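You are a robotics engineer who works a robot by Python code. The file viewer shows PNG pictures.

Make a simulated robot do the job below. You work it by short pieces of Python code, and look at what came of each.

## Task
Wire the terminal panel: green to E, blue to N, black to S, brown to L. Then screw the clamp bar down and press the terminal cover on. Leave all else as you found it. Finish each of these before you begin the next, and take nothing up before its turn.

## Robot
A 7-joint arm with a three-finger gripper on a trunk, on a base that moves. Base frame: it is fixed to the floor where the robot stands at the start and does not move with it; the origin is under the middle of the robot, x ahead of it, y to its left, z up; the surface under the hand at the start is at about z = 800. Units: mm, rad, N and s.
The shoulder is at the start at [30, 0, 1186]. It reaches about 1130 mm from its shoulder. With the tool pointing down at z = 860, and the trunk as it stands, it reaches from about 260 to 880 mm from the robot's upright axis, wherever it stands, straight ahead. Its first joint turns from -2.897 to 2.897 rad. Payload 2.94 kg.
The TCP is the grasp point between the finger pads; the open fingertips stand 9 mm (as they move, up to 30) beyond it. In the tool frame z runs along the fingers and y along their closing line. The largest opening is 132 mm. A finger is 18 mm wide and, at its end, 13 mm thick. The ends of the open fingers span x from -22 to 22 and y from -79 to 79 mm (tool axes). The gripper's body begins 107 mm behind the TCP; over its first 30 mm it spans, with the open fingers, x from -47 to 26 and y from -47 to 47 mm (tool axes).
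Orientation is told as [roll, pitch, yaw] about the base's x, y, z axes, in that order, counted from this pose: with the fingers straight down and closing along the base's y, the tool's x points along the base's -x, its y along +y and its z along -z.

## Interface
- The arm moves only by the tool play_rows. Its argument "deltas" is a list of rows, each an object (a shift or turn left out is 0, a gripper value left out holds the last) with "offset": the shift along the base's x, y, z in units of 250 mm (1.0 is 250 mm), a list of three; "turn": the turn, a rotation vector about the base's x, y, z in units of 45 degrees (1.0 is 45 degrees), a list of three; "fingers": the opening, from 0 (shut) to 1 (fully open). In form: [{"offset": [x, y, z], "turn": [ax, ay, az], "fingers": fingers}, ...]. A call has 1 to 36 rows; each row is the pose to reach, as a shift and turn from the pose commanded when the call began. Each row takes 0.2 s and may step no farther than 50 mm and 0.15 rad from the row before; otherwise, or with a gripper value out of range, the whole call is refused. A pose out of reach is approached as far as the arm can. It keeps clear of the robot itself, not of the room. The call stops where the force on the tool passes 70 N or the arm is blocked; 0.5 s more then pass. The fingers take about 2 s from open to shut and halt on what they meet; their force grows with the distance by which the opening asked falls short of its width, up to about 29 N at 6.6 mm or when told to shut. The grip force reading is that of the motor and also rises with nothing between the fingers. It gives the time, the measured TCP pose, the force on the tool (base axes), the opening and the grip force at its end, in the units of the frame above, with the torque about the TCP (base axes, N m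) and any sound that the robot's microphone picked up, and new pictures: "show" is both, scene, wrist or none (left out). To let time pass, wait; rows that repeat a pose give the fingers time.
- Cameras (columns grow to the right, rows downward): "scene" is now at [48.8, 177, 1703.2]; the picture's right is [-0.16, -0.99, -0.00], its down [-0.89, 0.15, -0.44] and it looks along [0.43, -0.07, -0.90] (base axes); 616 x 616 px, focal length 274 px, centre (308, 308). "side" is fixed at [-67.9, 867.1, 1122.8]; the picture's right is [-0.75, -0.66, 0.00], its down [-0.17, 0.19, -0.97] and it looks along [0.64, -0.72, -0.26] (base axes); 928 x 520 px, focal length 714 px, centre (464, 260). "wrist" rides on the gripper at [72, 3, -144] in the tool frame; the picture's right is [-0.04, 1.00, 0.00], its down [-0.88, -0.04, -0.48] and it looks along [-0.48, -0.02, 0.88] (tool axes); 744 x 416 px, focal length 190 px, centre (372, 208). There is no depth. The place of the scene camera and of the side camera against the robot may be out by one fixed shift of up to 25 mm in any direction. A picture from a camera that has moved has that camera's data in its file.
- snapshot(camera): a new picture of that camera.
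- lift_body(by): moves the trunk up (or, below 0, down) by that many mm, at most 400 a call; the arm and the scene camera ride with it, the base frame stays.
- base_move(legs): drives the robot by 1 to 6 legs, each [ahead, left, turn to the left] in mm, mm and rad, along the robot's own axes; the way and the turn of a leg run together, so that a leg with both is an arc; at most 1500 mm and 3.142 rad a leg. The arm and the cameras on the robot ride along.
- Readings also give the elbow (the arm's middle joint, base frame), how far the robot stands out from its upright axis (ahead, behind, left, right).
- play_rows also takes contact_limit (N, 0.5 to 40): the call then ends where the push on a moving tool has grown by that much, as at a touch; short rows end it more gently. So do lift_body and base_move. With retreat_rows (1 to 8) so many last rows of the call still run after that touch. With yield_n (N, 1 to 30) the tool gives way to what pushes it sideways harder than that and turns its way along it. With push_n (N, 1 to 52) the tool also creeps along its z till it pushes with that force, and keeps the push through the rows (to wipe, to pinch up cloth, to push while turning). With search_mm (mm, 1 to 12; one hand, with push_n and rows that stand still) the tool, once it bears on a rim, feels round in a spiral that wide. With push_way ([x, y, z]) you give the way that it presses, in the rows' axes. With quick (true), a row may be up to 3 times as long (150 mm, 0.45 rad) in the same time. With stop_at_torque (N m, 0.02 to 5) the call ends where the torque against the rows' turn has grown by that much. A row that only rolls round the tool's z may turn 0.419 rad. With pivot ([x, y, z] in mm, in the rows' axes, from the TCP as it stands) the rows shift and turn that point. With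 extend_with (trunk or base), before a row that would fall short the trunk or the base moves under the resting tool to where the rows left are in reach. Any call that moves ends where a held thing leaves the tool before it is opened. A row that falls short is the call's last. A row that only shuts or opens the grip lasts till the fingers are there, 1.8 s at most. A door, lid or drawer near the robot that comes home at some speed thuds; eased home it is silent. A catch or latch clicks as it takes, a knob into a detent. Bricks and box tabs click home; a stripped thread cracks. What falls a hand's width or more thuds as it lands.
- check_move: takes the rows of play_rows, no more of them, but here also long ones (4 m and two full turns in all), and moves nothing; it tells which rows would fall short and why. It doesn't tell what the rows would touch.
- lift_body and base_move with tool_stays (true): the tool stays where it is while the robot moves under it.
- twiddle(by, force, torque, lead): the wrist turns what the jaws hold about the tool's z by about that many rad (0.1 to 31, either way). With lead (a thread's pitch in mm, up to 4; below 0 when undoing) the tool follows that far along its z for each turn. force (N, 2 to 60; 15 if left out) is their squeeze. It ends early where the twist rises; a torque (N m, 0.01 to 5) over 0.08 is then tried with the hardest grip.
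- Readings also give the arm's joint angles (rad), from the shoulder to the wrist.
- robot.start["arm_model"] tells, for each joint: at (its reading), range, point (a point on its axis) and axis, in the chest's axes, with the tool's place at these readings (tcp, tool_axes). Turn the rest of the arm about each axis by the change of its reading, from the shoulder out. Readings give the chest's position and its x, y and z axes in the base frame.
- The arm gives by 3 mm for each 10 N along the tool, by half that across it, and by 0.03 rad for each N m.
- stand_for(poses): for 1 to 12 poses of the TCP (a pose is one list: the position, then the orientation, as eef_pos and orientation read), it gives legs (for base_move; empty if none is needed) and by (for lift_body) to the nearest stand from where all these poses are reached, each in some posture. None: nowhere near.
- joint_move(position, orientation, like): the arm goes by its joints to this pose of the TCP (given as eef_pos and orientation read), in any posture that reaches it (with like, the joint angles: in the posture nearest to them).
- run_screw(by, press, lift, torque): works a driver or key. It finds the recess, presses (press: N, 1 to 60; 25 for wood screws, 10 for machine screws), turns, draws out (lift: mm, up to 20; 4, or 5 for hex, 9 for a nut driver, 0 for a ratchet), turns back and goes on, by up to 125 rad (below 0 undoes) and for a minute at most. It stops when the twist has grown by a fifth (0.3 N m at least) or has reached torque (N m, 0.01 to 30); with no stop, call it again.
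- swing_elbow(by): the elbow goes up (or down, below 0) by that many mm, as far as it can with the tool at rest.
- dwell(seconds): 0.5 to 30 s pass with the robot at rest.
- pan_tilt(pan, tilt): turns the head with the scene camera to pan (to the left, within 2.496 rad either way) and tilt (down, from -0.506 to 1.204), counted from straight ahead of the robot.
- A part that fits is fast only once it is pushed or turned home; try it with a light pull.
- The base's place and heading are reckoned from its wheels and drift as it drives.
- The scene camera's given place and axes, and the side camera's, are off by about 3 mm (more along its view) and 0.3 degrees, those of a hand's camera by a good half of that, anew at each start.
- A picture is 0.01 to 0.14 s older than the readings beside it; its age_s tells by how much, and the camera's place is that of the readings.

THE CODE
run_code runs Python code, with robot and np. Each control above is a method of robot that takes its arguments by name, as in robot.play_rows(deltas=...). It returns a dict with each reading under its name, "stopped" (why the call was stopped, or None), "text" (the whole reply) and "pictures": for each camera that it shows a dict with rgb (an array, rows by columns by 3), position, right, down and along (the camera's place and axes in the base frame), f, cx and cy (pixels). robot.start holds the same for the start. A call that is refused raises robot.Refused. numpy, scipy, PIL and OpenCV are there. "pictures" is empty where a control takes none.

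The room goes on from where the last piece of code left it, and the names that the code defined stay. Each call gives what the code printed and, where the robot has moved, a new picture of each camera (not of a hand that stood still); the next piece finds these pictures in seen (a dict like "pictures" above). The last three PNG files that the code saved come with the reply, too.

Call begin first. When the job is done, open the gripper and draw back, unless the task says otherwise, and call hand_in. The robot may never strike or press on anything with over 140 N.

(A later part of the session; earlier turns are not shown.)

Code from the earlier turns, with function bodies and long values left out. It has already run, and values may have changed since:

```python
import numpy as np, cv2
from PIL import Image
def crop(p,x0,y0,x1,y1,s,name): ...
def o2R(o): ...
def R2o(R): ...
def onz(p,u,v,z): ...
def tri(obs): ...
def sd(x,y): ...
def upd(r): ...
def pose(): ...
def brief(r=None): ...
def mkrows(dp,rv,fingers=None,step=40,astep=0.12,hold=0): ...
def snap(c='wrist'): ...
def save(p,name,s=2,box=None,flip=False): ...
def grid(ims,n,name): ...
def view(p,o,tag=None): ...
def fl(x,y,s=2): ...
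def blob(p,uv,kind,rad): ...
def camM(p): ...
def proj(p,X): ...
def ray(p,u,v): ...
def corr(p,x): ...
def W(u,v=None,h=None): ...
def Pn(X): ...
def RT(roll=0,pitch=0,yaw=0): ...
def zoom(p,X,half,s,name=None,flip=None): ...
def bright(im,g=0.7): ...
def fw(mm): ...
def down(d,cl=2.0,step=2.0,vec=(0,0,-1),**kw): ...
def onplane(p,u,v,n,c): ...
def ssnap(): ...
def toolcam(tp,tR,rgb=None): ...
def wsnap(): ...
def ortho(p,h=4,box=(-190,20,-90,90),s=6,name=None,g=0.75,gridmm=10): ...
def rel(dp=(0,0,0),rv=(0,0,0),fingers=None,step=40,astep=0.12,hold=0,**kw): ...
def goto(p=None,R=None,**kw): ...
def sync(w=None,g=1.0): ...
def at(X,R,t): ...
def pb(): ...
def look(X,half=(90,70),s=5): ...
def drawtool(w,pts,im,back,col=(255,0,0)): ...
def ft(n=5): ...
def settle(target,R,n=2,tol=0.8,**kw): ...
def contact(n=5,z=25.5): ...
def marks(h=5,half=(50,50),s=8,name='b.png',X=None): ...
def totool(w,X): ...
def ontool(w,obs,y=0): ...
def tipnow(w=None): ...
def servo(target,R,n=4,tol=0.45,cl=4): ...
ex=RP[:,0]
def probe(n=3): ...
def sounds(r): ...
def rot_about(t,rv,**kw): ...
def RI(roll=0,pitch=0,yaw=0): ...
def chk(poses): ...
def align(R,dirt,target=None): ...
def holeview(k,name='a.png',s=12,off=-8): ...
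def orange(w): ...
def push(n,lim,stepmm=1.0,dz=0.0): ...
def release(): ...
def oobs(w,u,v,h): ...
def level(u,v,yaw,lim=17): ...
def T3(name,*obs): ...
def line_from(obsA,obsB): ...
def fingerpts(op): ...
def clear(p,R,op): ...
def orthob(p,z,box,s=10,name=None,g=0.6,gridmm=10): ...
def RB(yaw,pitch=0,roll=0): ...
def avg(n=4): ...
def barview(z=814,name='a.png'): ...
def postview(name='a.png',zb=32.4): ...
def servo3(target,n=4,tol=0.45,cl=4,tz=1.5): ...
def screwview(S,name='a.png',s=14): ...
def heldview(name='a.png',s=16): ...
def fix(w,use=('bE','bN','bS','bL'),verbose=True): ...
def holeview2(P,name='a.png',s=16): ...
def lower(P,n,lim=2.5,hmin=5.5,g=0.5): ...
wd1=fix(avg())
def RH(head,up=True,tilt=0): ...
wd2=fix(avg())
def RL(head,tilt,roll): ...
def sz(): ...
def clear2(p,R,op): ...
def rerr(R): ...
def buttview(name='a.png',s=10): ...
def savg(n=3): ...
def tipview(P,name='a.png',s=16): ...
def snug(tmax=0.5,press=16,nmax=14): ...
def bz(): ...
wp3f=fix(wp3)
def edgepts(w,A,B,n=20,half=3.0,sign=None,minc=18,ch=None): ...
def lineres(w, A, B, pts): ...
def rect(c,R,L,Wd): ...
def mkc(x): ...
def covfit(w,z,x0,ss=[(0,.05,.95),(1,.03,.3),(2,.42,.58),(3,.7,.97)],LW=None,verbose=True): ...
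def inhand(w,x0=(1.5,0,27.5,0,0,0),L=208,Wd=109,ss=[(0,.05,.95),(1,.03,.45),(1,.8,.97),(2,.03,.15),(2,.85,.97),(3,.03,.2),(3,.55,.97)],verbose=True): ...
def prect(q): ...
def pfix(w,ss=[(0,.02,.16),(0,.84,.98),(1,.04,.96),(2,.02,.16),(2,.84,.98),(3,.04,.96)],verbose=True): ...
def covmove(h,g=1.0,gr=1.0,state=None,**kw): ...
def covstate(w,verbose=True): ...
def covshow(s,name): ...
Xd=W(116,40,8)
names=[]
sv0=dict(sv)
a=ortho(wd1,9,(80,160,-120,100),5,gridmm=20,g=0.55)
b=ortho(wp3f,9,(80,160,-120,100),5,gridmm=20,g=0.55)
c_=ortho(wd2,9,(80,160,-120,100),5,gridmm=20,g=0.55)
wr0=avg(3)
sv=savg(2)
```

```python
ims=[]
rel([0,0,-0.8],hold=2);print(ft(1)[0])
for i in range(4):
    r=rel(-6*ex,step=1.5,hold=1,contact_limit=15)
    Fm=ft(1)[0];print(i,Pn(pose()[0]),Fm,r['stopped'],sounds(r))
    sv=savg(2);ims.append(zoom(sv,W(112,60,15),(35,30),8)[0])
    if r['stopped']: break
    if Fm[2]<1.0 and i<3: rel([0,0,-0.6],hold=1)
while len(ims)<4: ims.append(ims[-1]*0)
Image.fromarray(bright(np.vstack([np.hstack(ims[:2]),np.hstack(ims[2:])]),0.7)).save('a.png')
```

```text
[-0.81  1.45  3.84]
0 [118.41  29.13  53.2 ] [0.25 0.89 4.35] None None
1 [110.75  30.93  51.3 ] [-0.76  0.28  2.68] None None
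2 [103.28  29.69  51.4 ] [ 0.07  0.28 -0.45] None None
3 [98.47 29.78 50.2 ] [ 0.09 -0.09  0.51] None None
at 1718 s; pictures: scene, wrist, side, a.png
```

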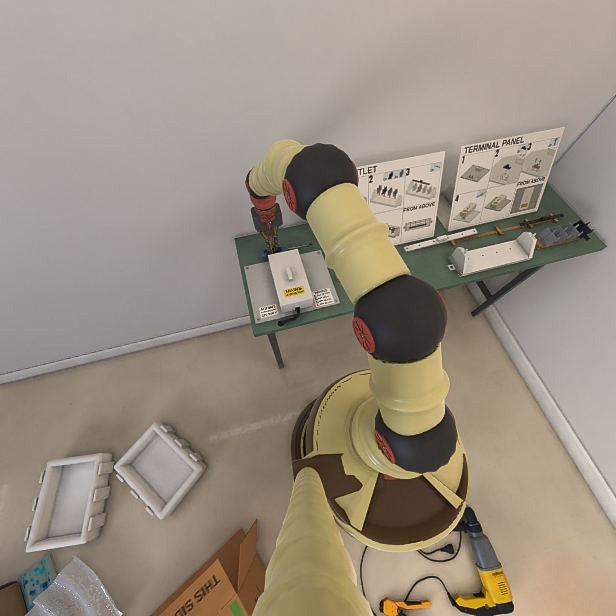

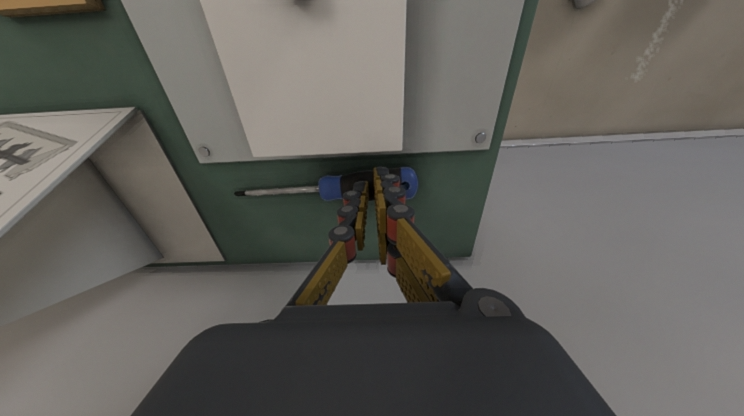

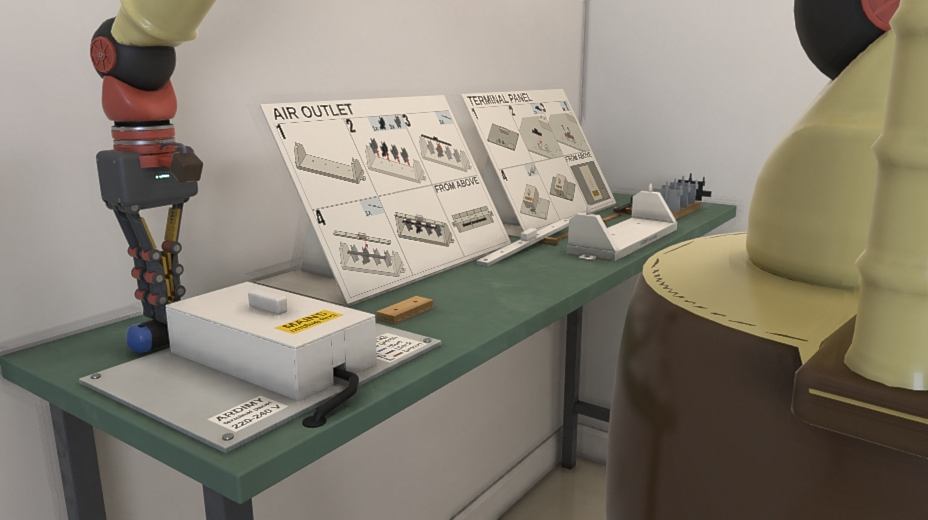

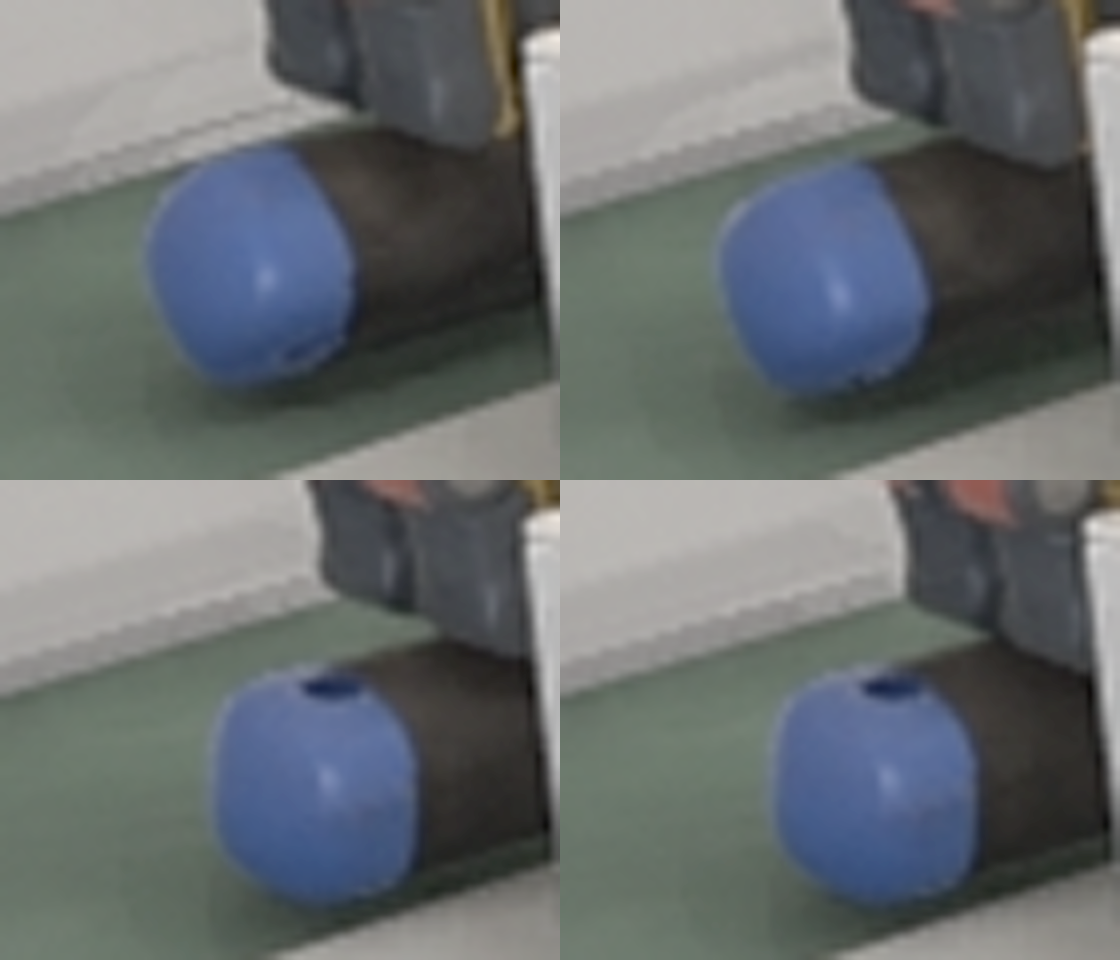

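```python
sync()
r=rel([0,0,30],step=3,hold=2);brief()
r=goto(W(90,20,130),RT(),hold=1)
r=goto(W(90,20,130),RT(),fingers=1.0,hold=10)
robot.dwell(seconds=3)
wr1=avg(5)
a=ortho(wd2,9,(75,155,-130,100),5,gridmm=20,g=0.55);b=ortho(wr1,9,(75,155,-130,100),5,gridmm=20,g=0.55)
Image.fromarray(np.vstack([a,b])).save('a.png')
sv=savg(4)
a,_=zoom(sv0,W(110,60,8),(40,28),10);b,_=zoom(sv,W(110,60,8),(40,28),10)
Image.fromarray(bright(np.hstack([a,b]),0.7)).save('b.png')
```

```text
t 1720.9 p [707.0, 504.4, 888.9] o [-0.008, 0.004, 0.098] F [-0.5, 0.9, 0.3] T [0.02, -0.01, 0.04] w 6.3 gf 0.1 stop None
   | mean force: [0.1, -0.2, -0.37]
   | joints allow a turn about the tool's z of: [2.793, -3.142]
at 1729 s; pictures: scene, wrist, side, a.png, b.png
```

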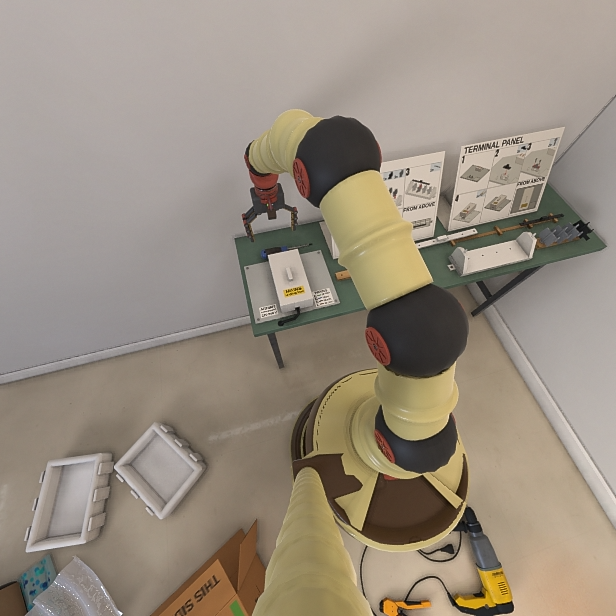

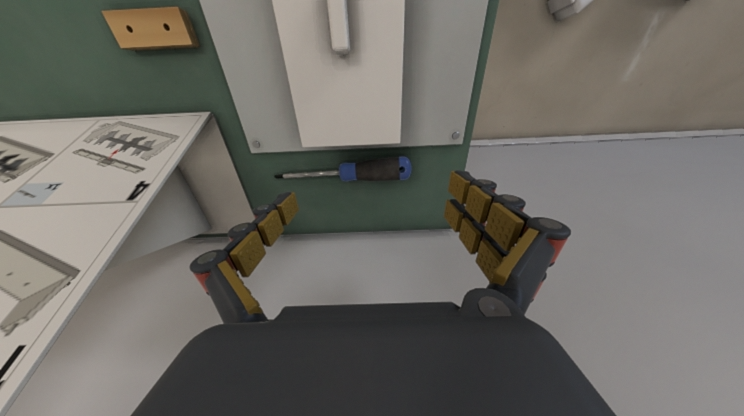

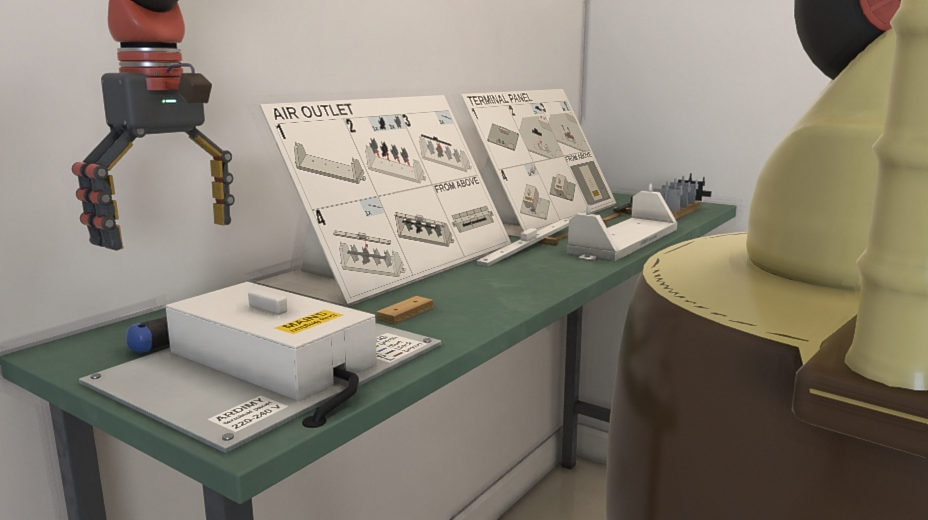

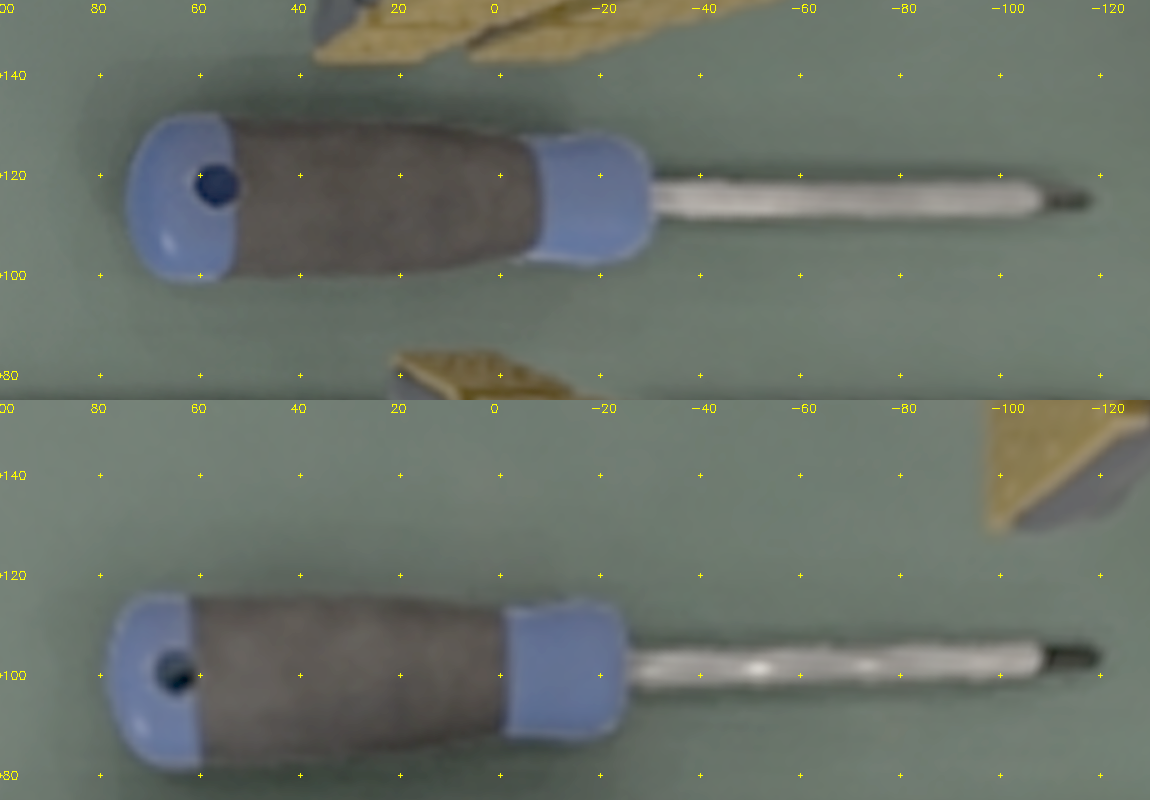

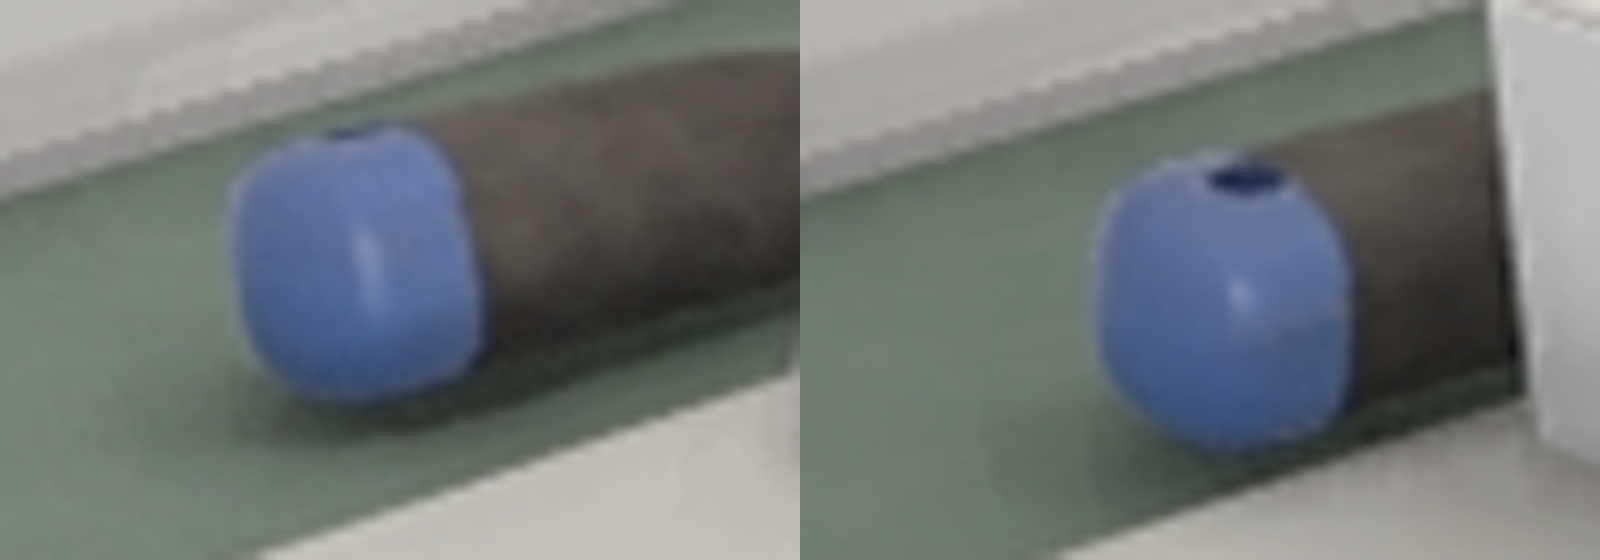

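```python
sync()
r=goto(W(98,28,110),RT(),fingers=0.05,hold=9)
sync()
r=settle(W(98,28,62),RT(),step=15,contact_limit=5)
sync()
r=rel([0,0,-18],step=1.0,contact_limit=3.5);print(r['stopped'],Pn(pose()[0]),ft(1)[0])
ims=[]
rel([0,0,-0.8],hold=2);print(ft(1)[0]);u0=Pn(pose()[0])[0]
for i in range(3):
    r=rel(3.6*ex,step=1.2,hold=1,contact_limit=15)
    Fm=ft(1)[0];print(i,Pn(pose()[0]),Fm,r['stopped'],sounds(r))
    sv=savg(2);ims.append(zoom(sv,W(106,60,15),(35,30),8)[0])
    if r['stopped']: break
    if Fm[2]<1.0 and i<2: rel([0,0,-0.6],hold=1)
sync()
r=rel([0,0,25],step=2.5,hold=2)
robot.dwell(seconds=2)
ims.append(zoom(savg(3),W(106,60,15),(35,30),8)[0])
while len(ims)<4: ims.append(ims[-1]*0)
Image.fromarray(bright(np.vstack([np.hstack(ims[:2]),np.hstack(ims[2:])]),0.7)).save('a.png')
```

```text
stopped in row 17: the force on the tool changed by as much as was asked; the commanded pose now lies on the row's line, as far along as the tool got [99.89 27.02 49.6 ] [0.54 0.12 0.42]
[0.36 1.52 2.49]
0 [101.36  24.66  47.7 ] [-0.06  1.17  2.21] None None
1 [105.05  25.38  49.2 ] [-0.51  1.02  3.1 ] None None
2 [108.11  26.78  48.8 ] [-0.09  0.42  0.83] None None
at 1749 s; pictures: scene, wrist, side, a.png
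```

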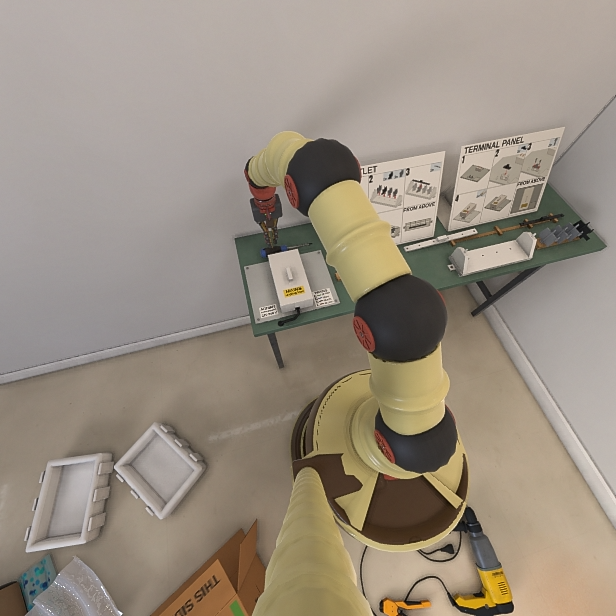

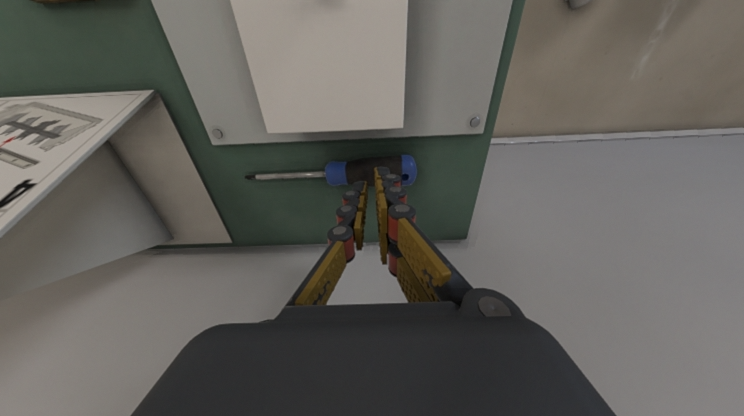

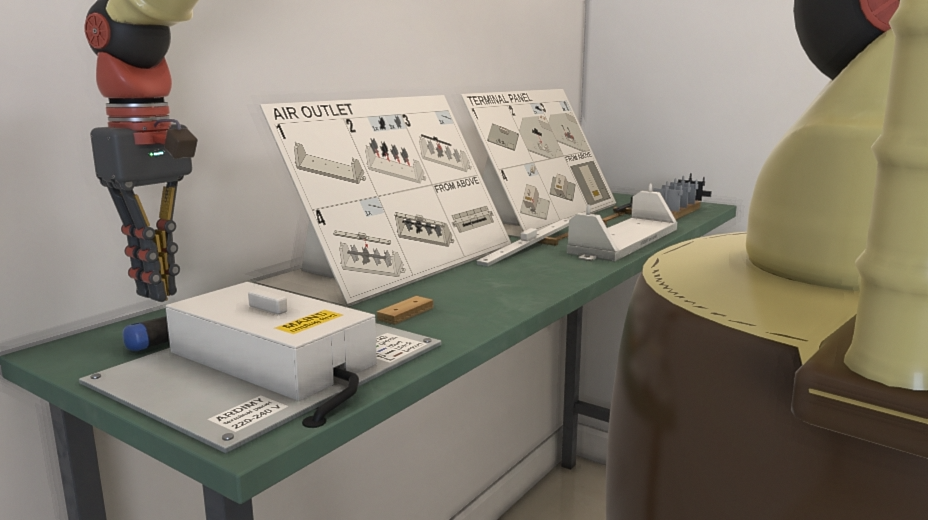

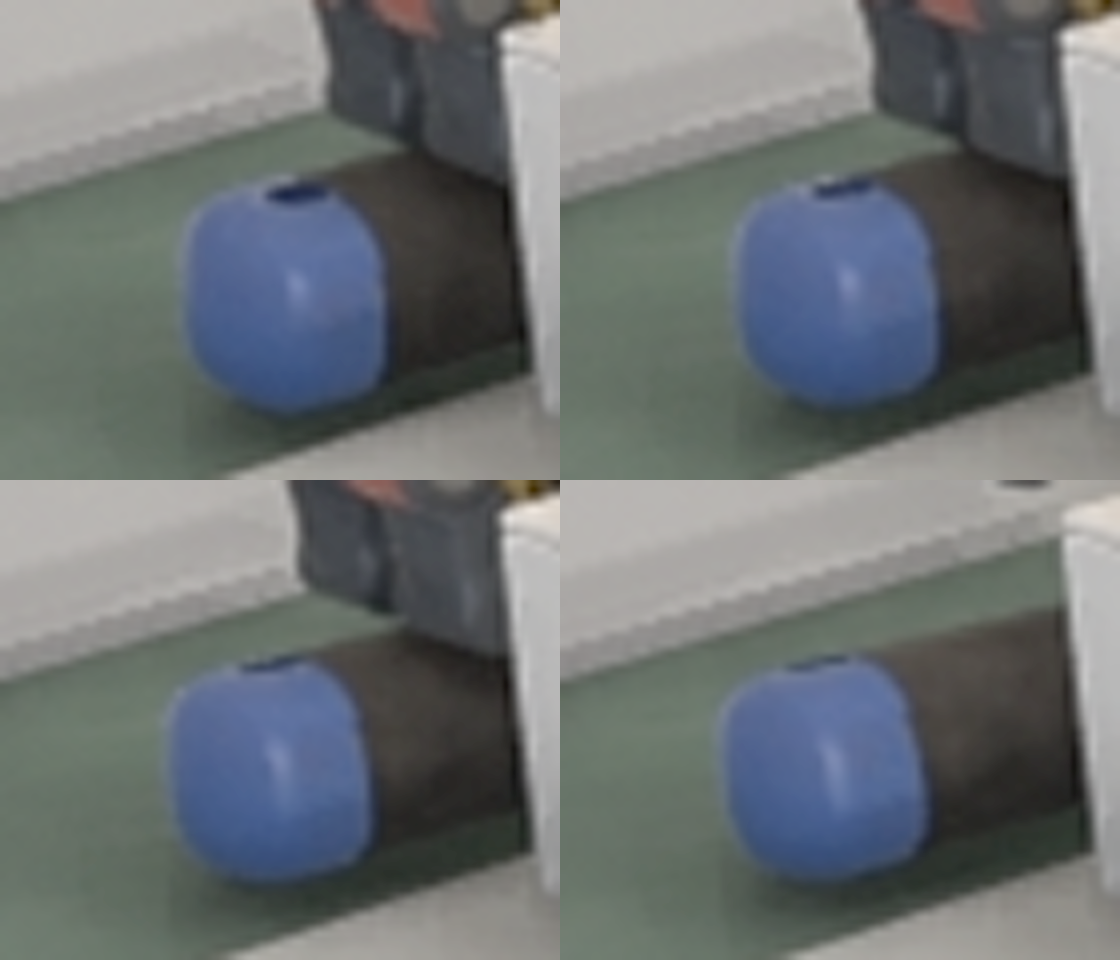

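```python
sync()
r=goto(W(90,20,170),RT(),step=20)
r=goto(W(-60,0,250),RT(),fingers=1.0,step=20,hold=6);brief()
robot.dwell(seconds=2)
wz=avg(4);c=pfix(wz)
ortho(c,9,(-200,160,-220,180),2.8,'a.png',gridmm=40)
sv=savg(4);im,back=zoom(sv,W(-49,0,20),(170,110),4,'b.png')
```

```text
t 1753.8 p [548.0, 459.2, 1058.1] o [0.002, 0.002, 0.106] F [0.7, -0.2, 0.6] T [-0.01, -0.03, 0.03] w 131.3 gf 0.1 stop None
   | mean force: [-0.48, 0.02, 0.07]
   | joints allow a turn about the tool's z of: [2.793, -3.142]
pfix d [ 0.55 -0.31 -1.98] [ 0.15 -1.33 -0.35] [(0, 10, -0.02), (0, 10, 0.02), (1, 10, 0.06), (2, 10, 0.02), (2, 10, -0.06), (3, 10, 0.07)] tcp [-63.67  -0.96 247.62]
at 1756 s; pictures: scene, wrist, side, a.png, b.png
```

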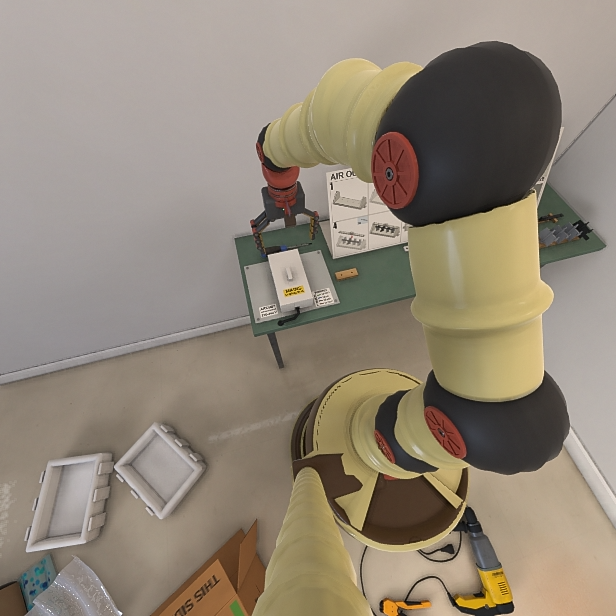

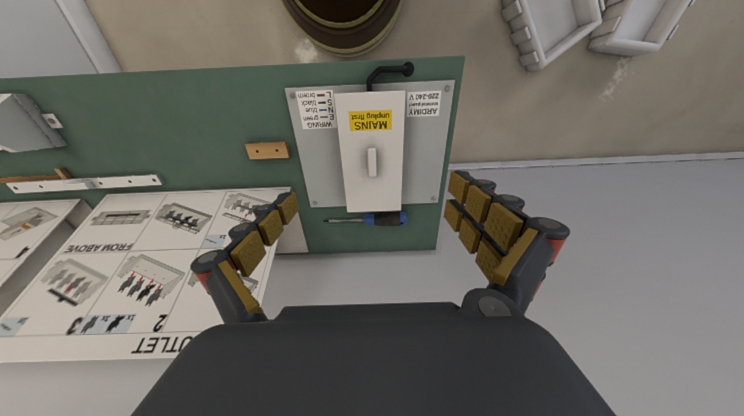

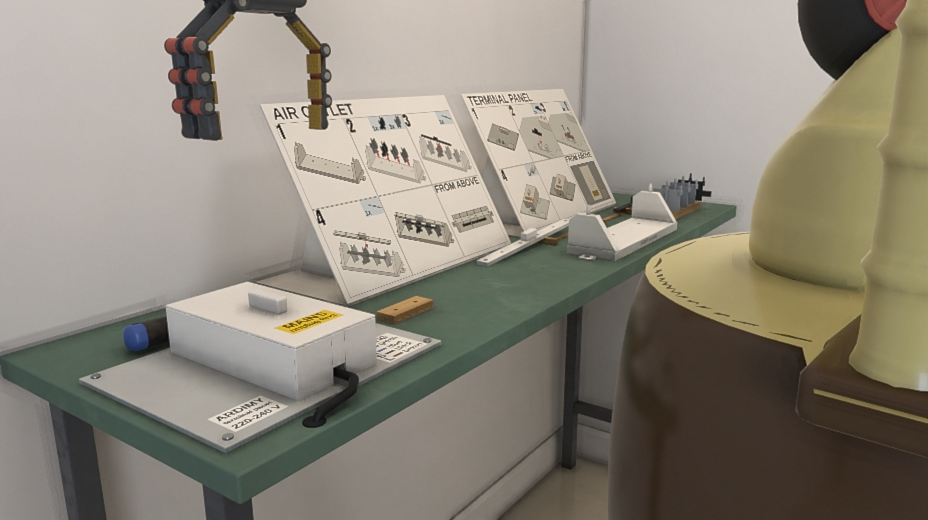

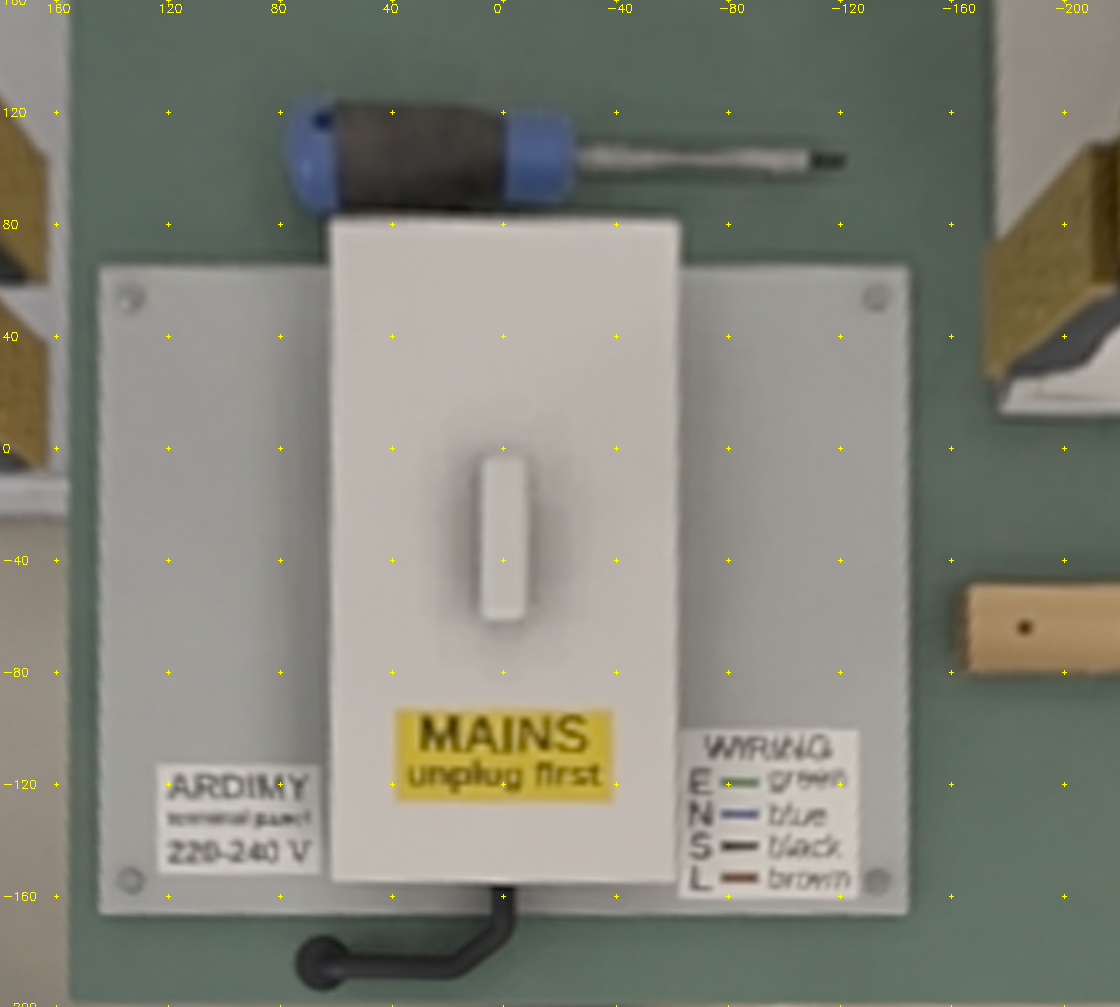

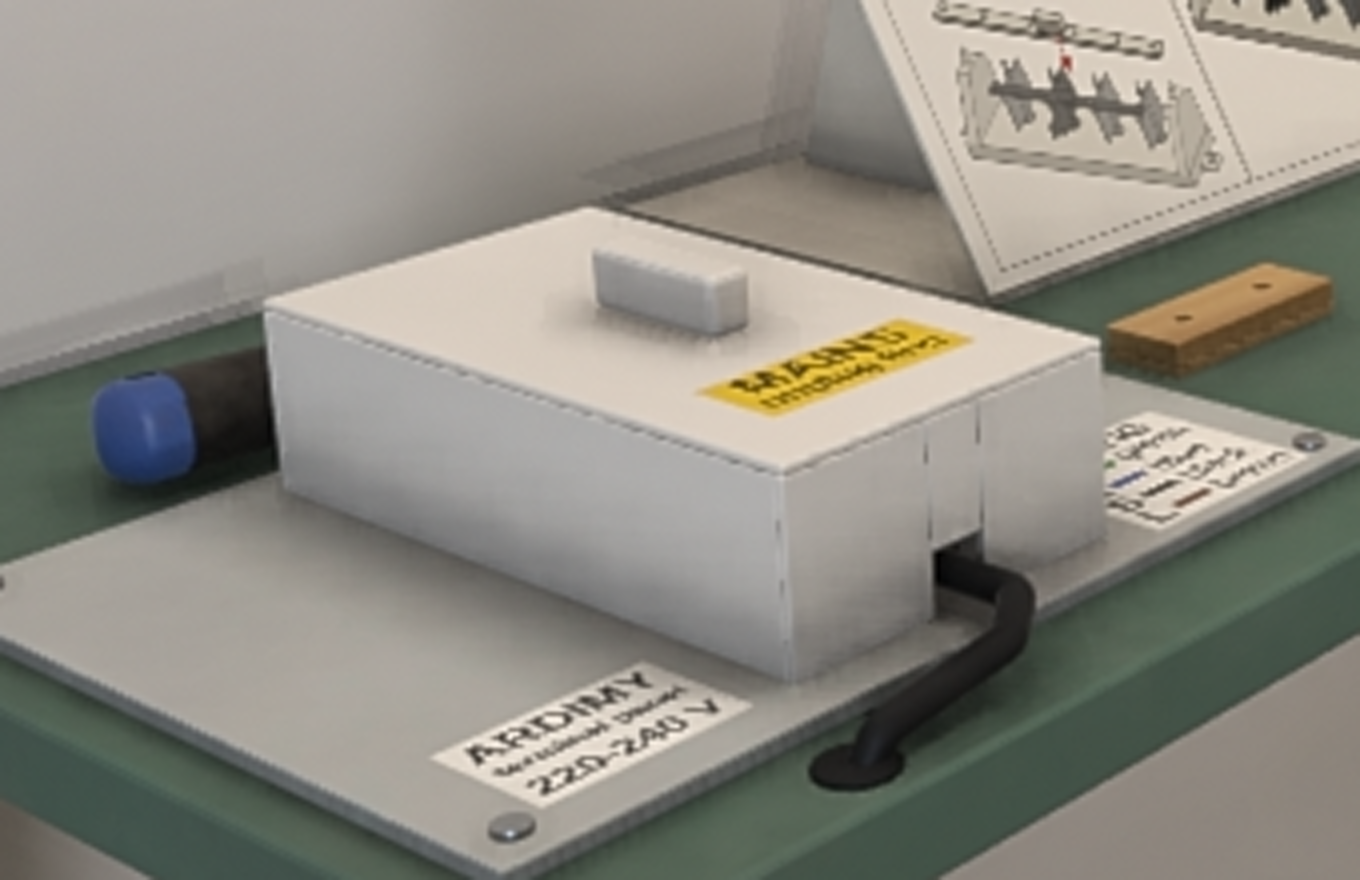

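Request:
hand_in()

```text
Handed in.
```

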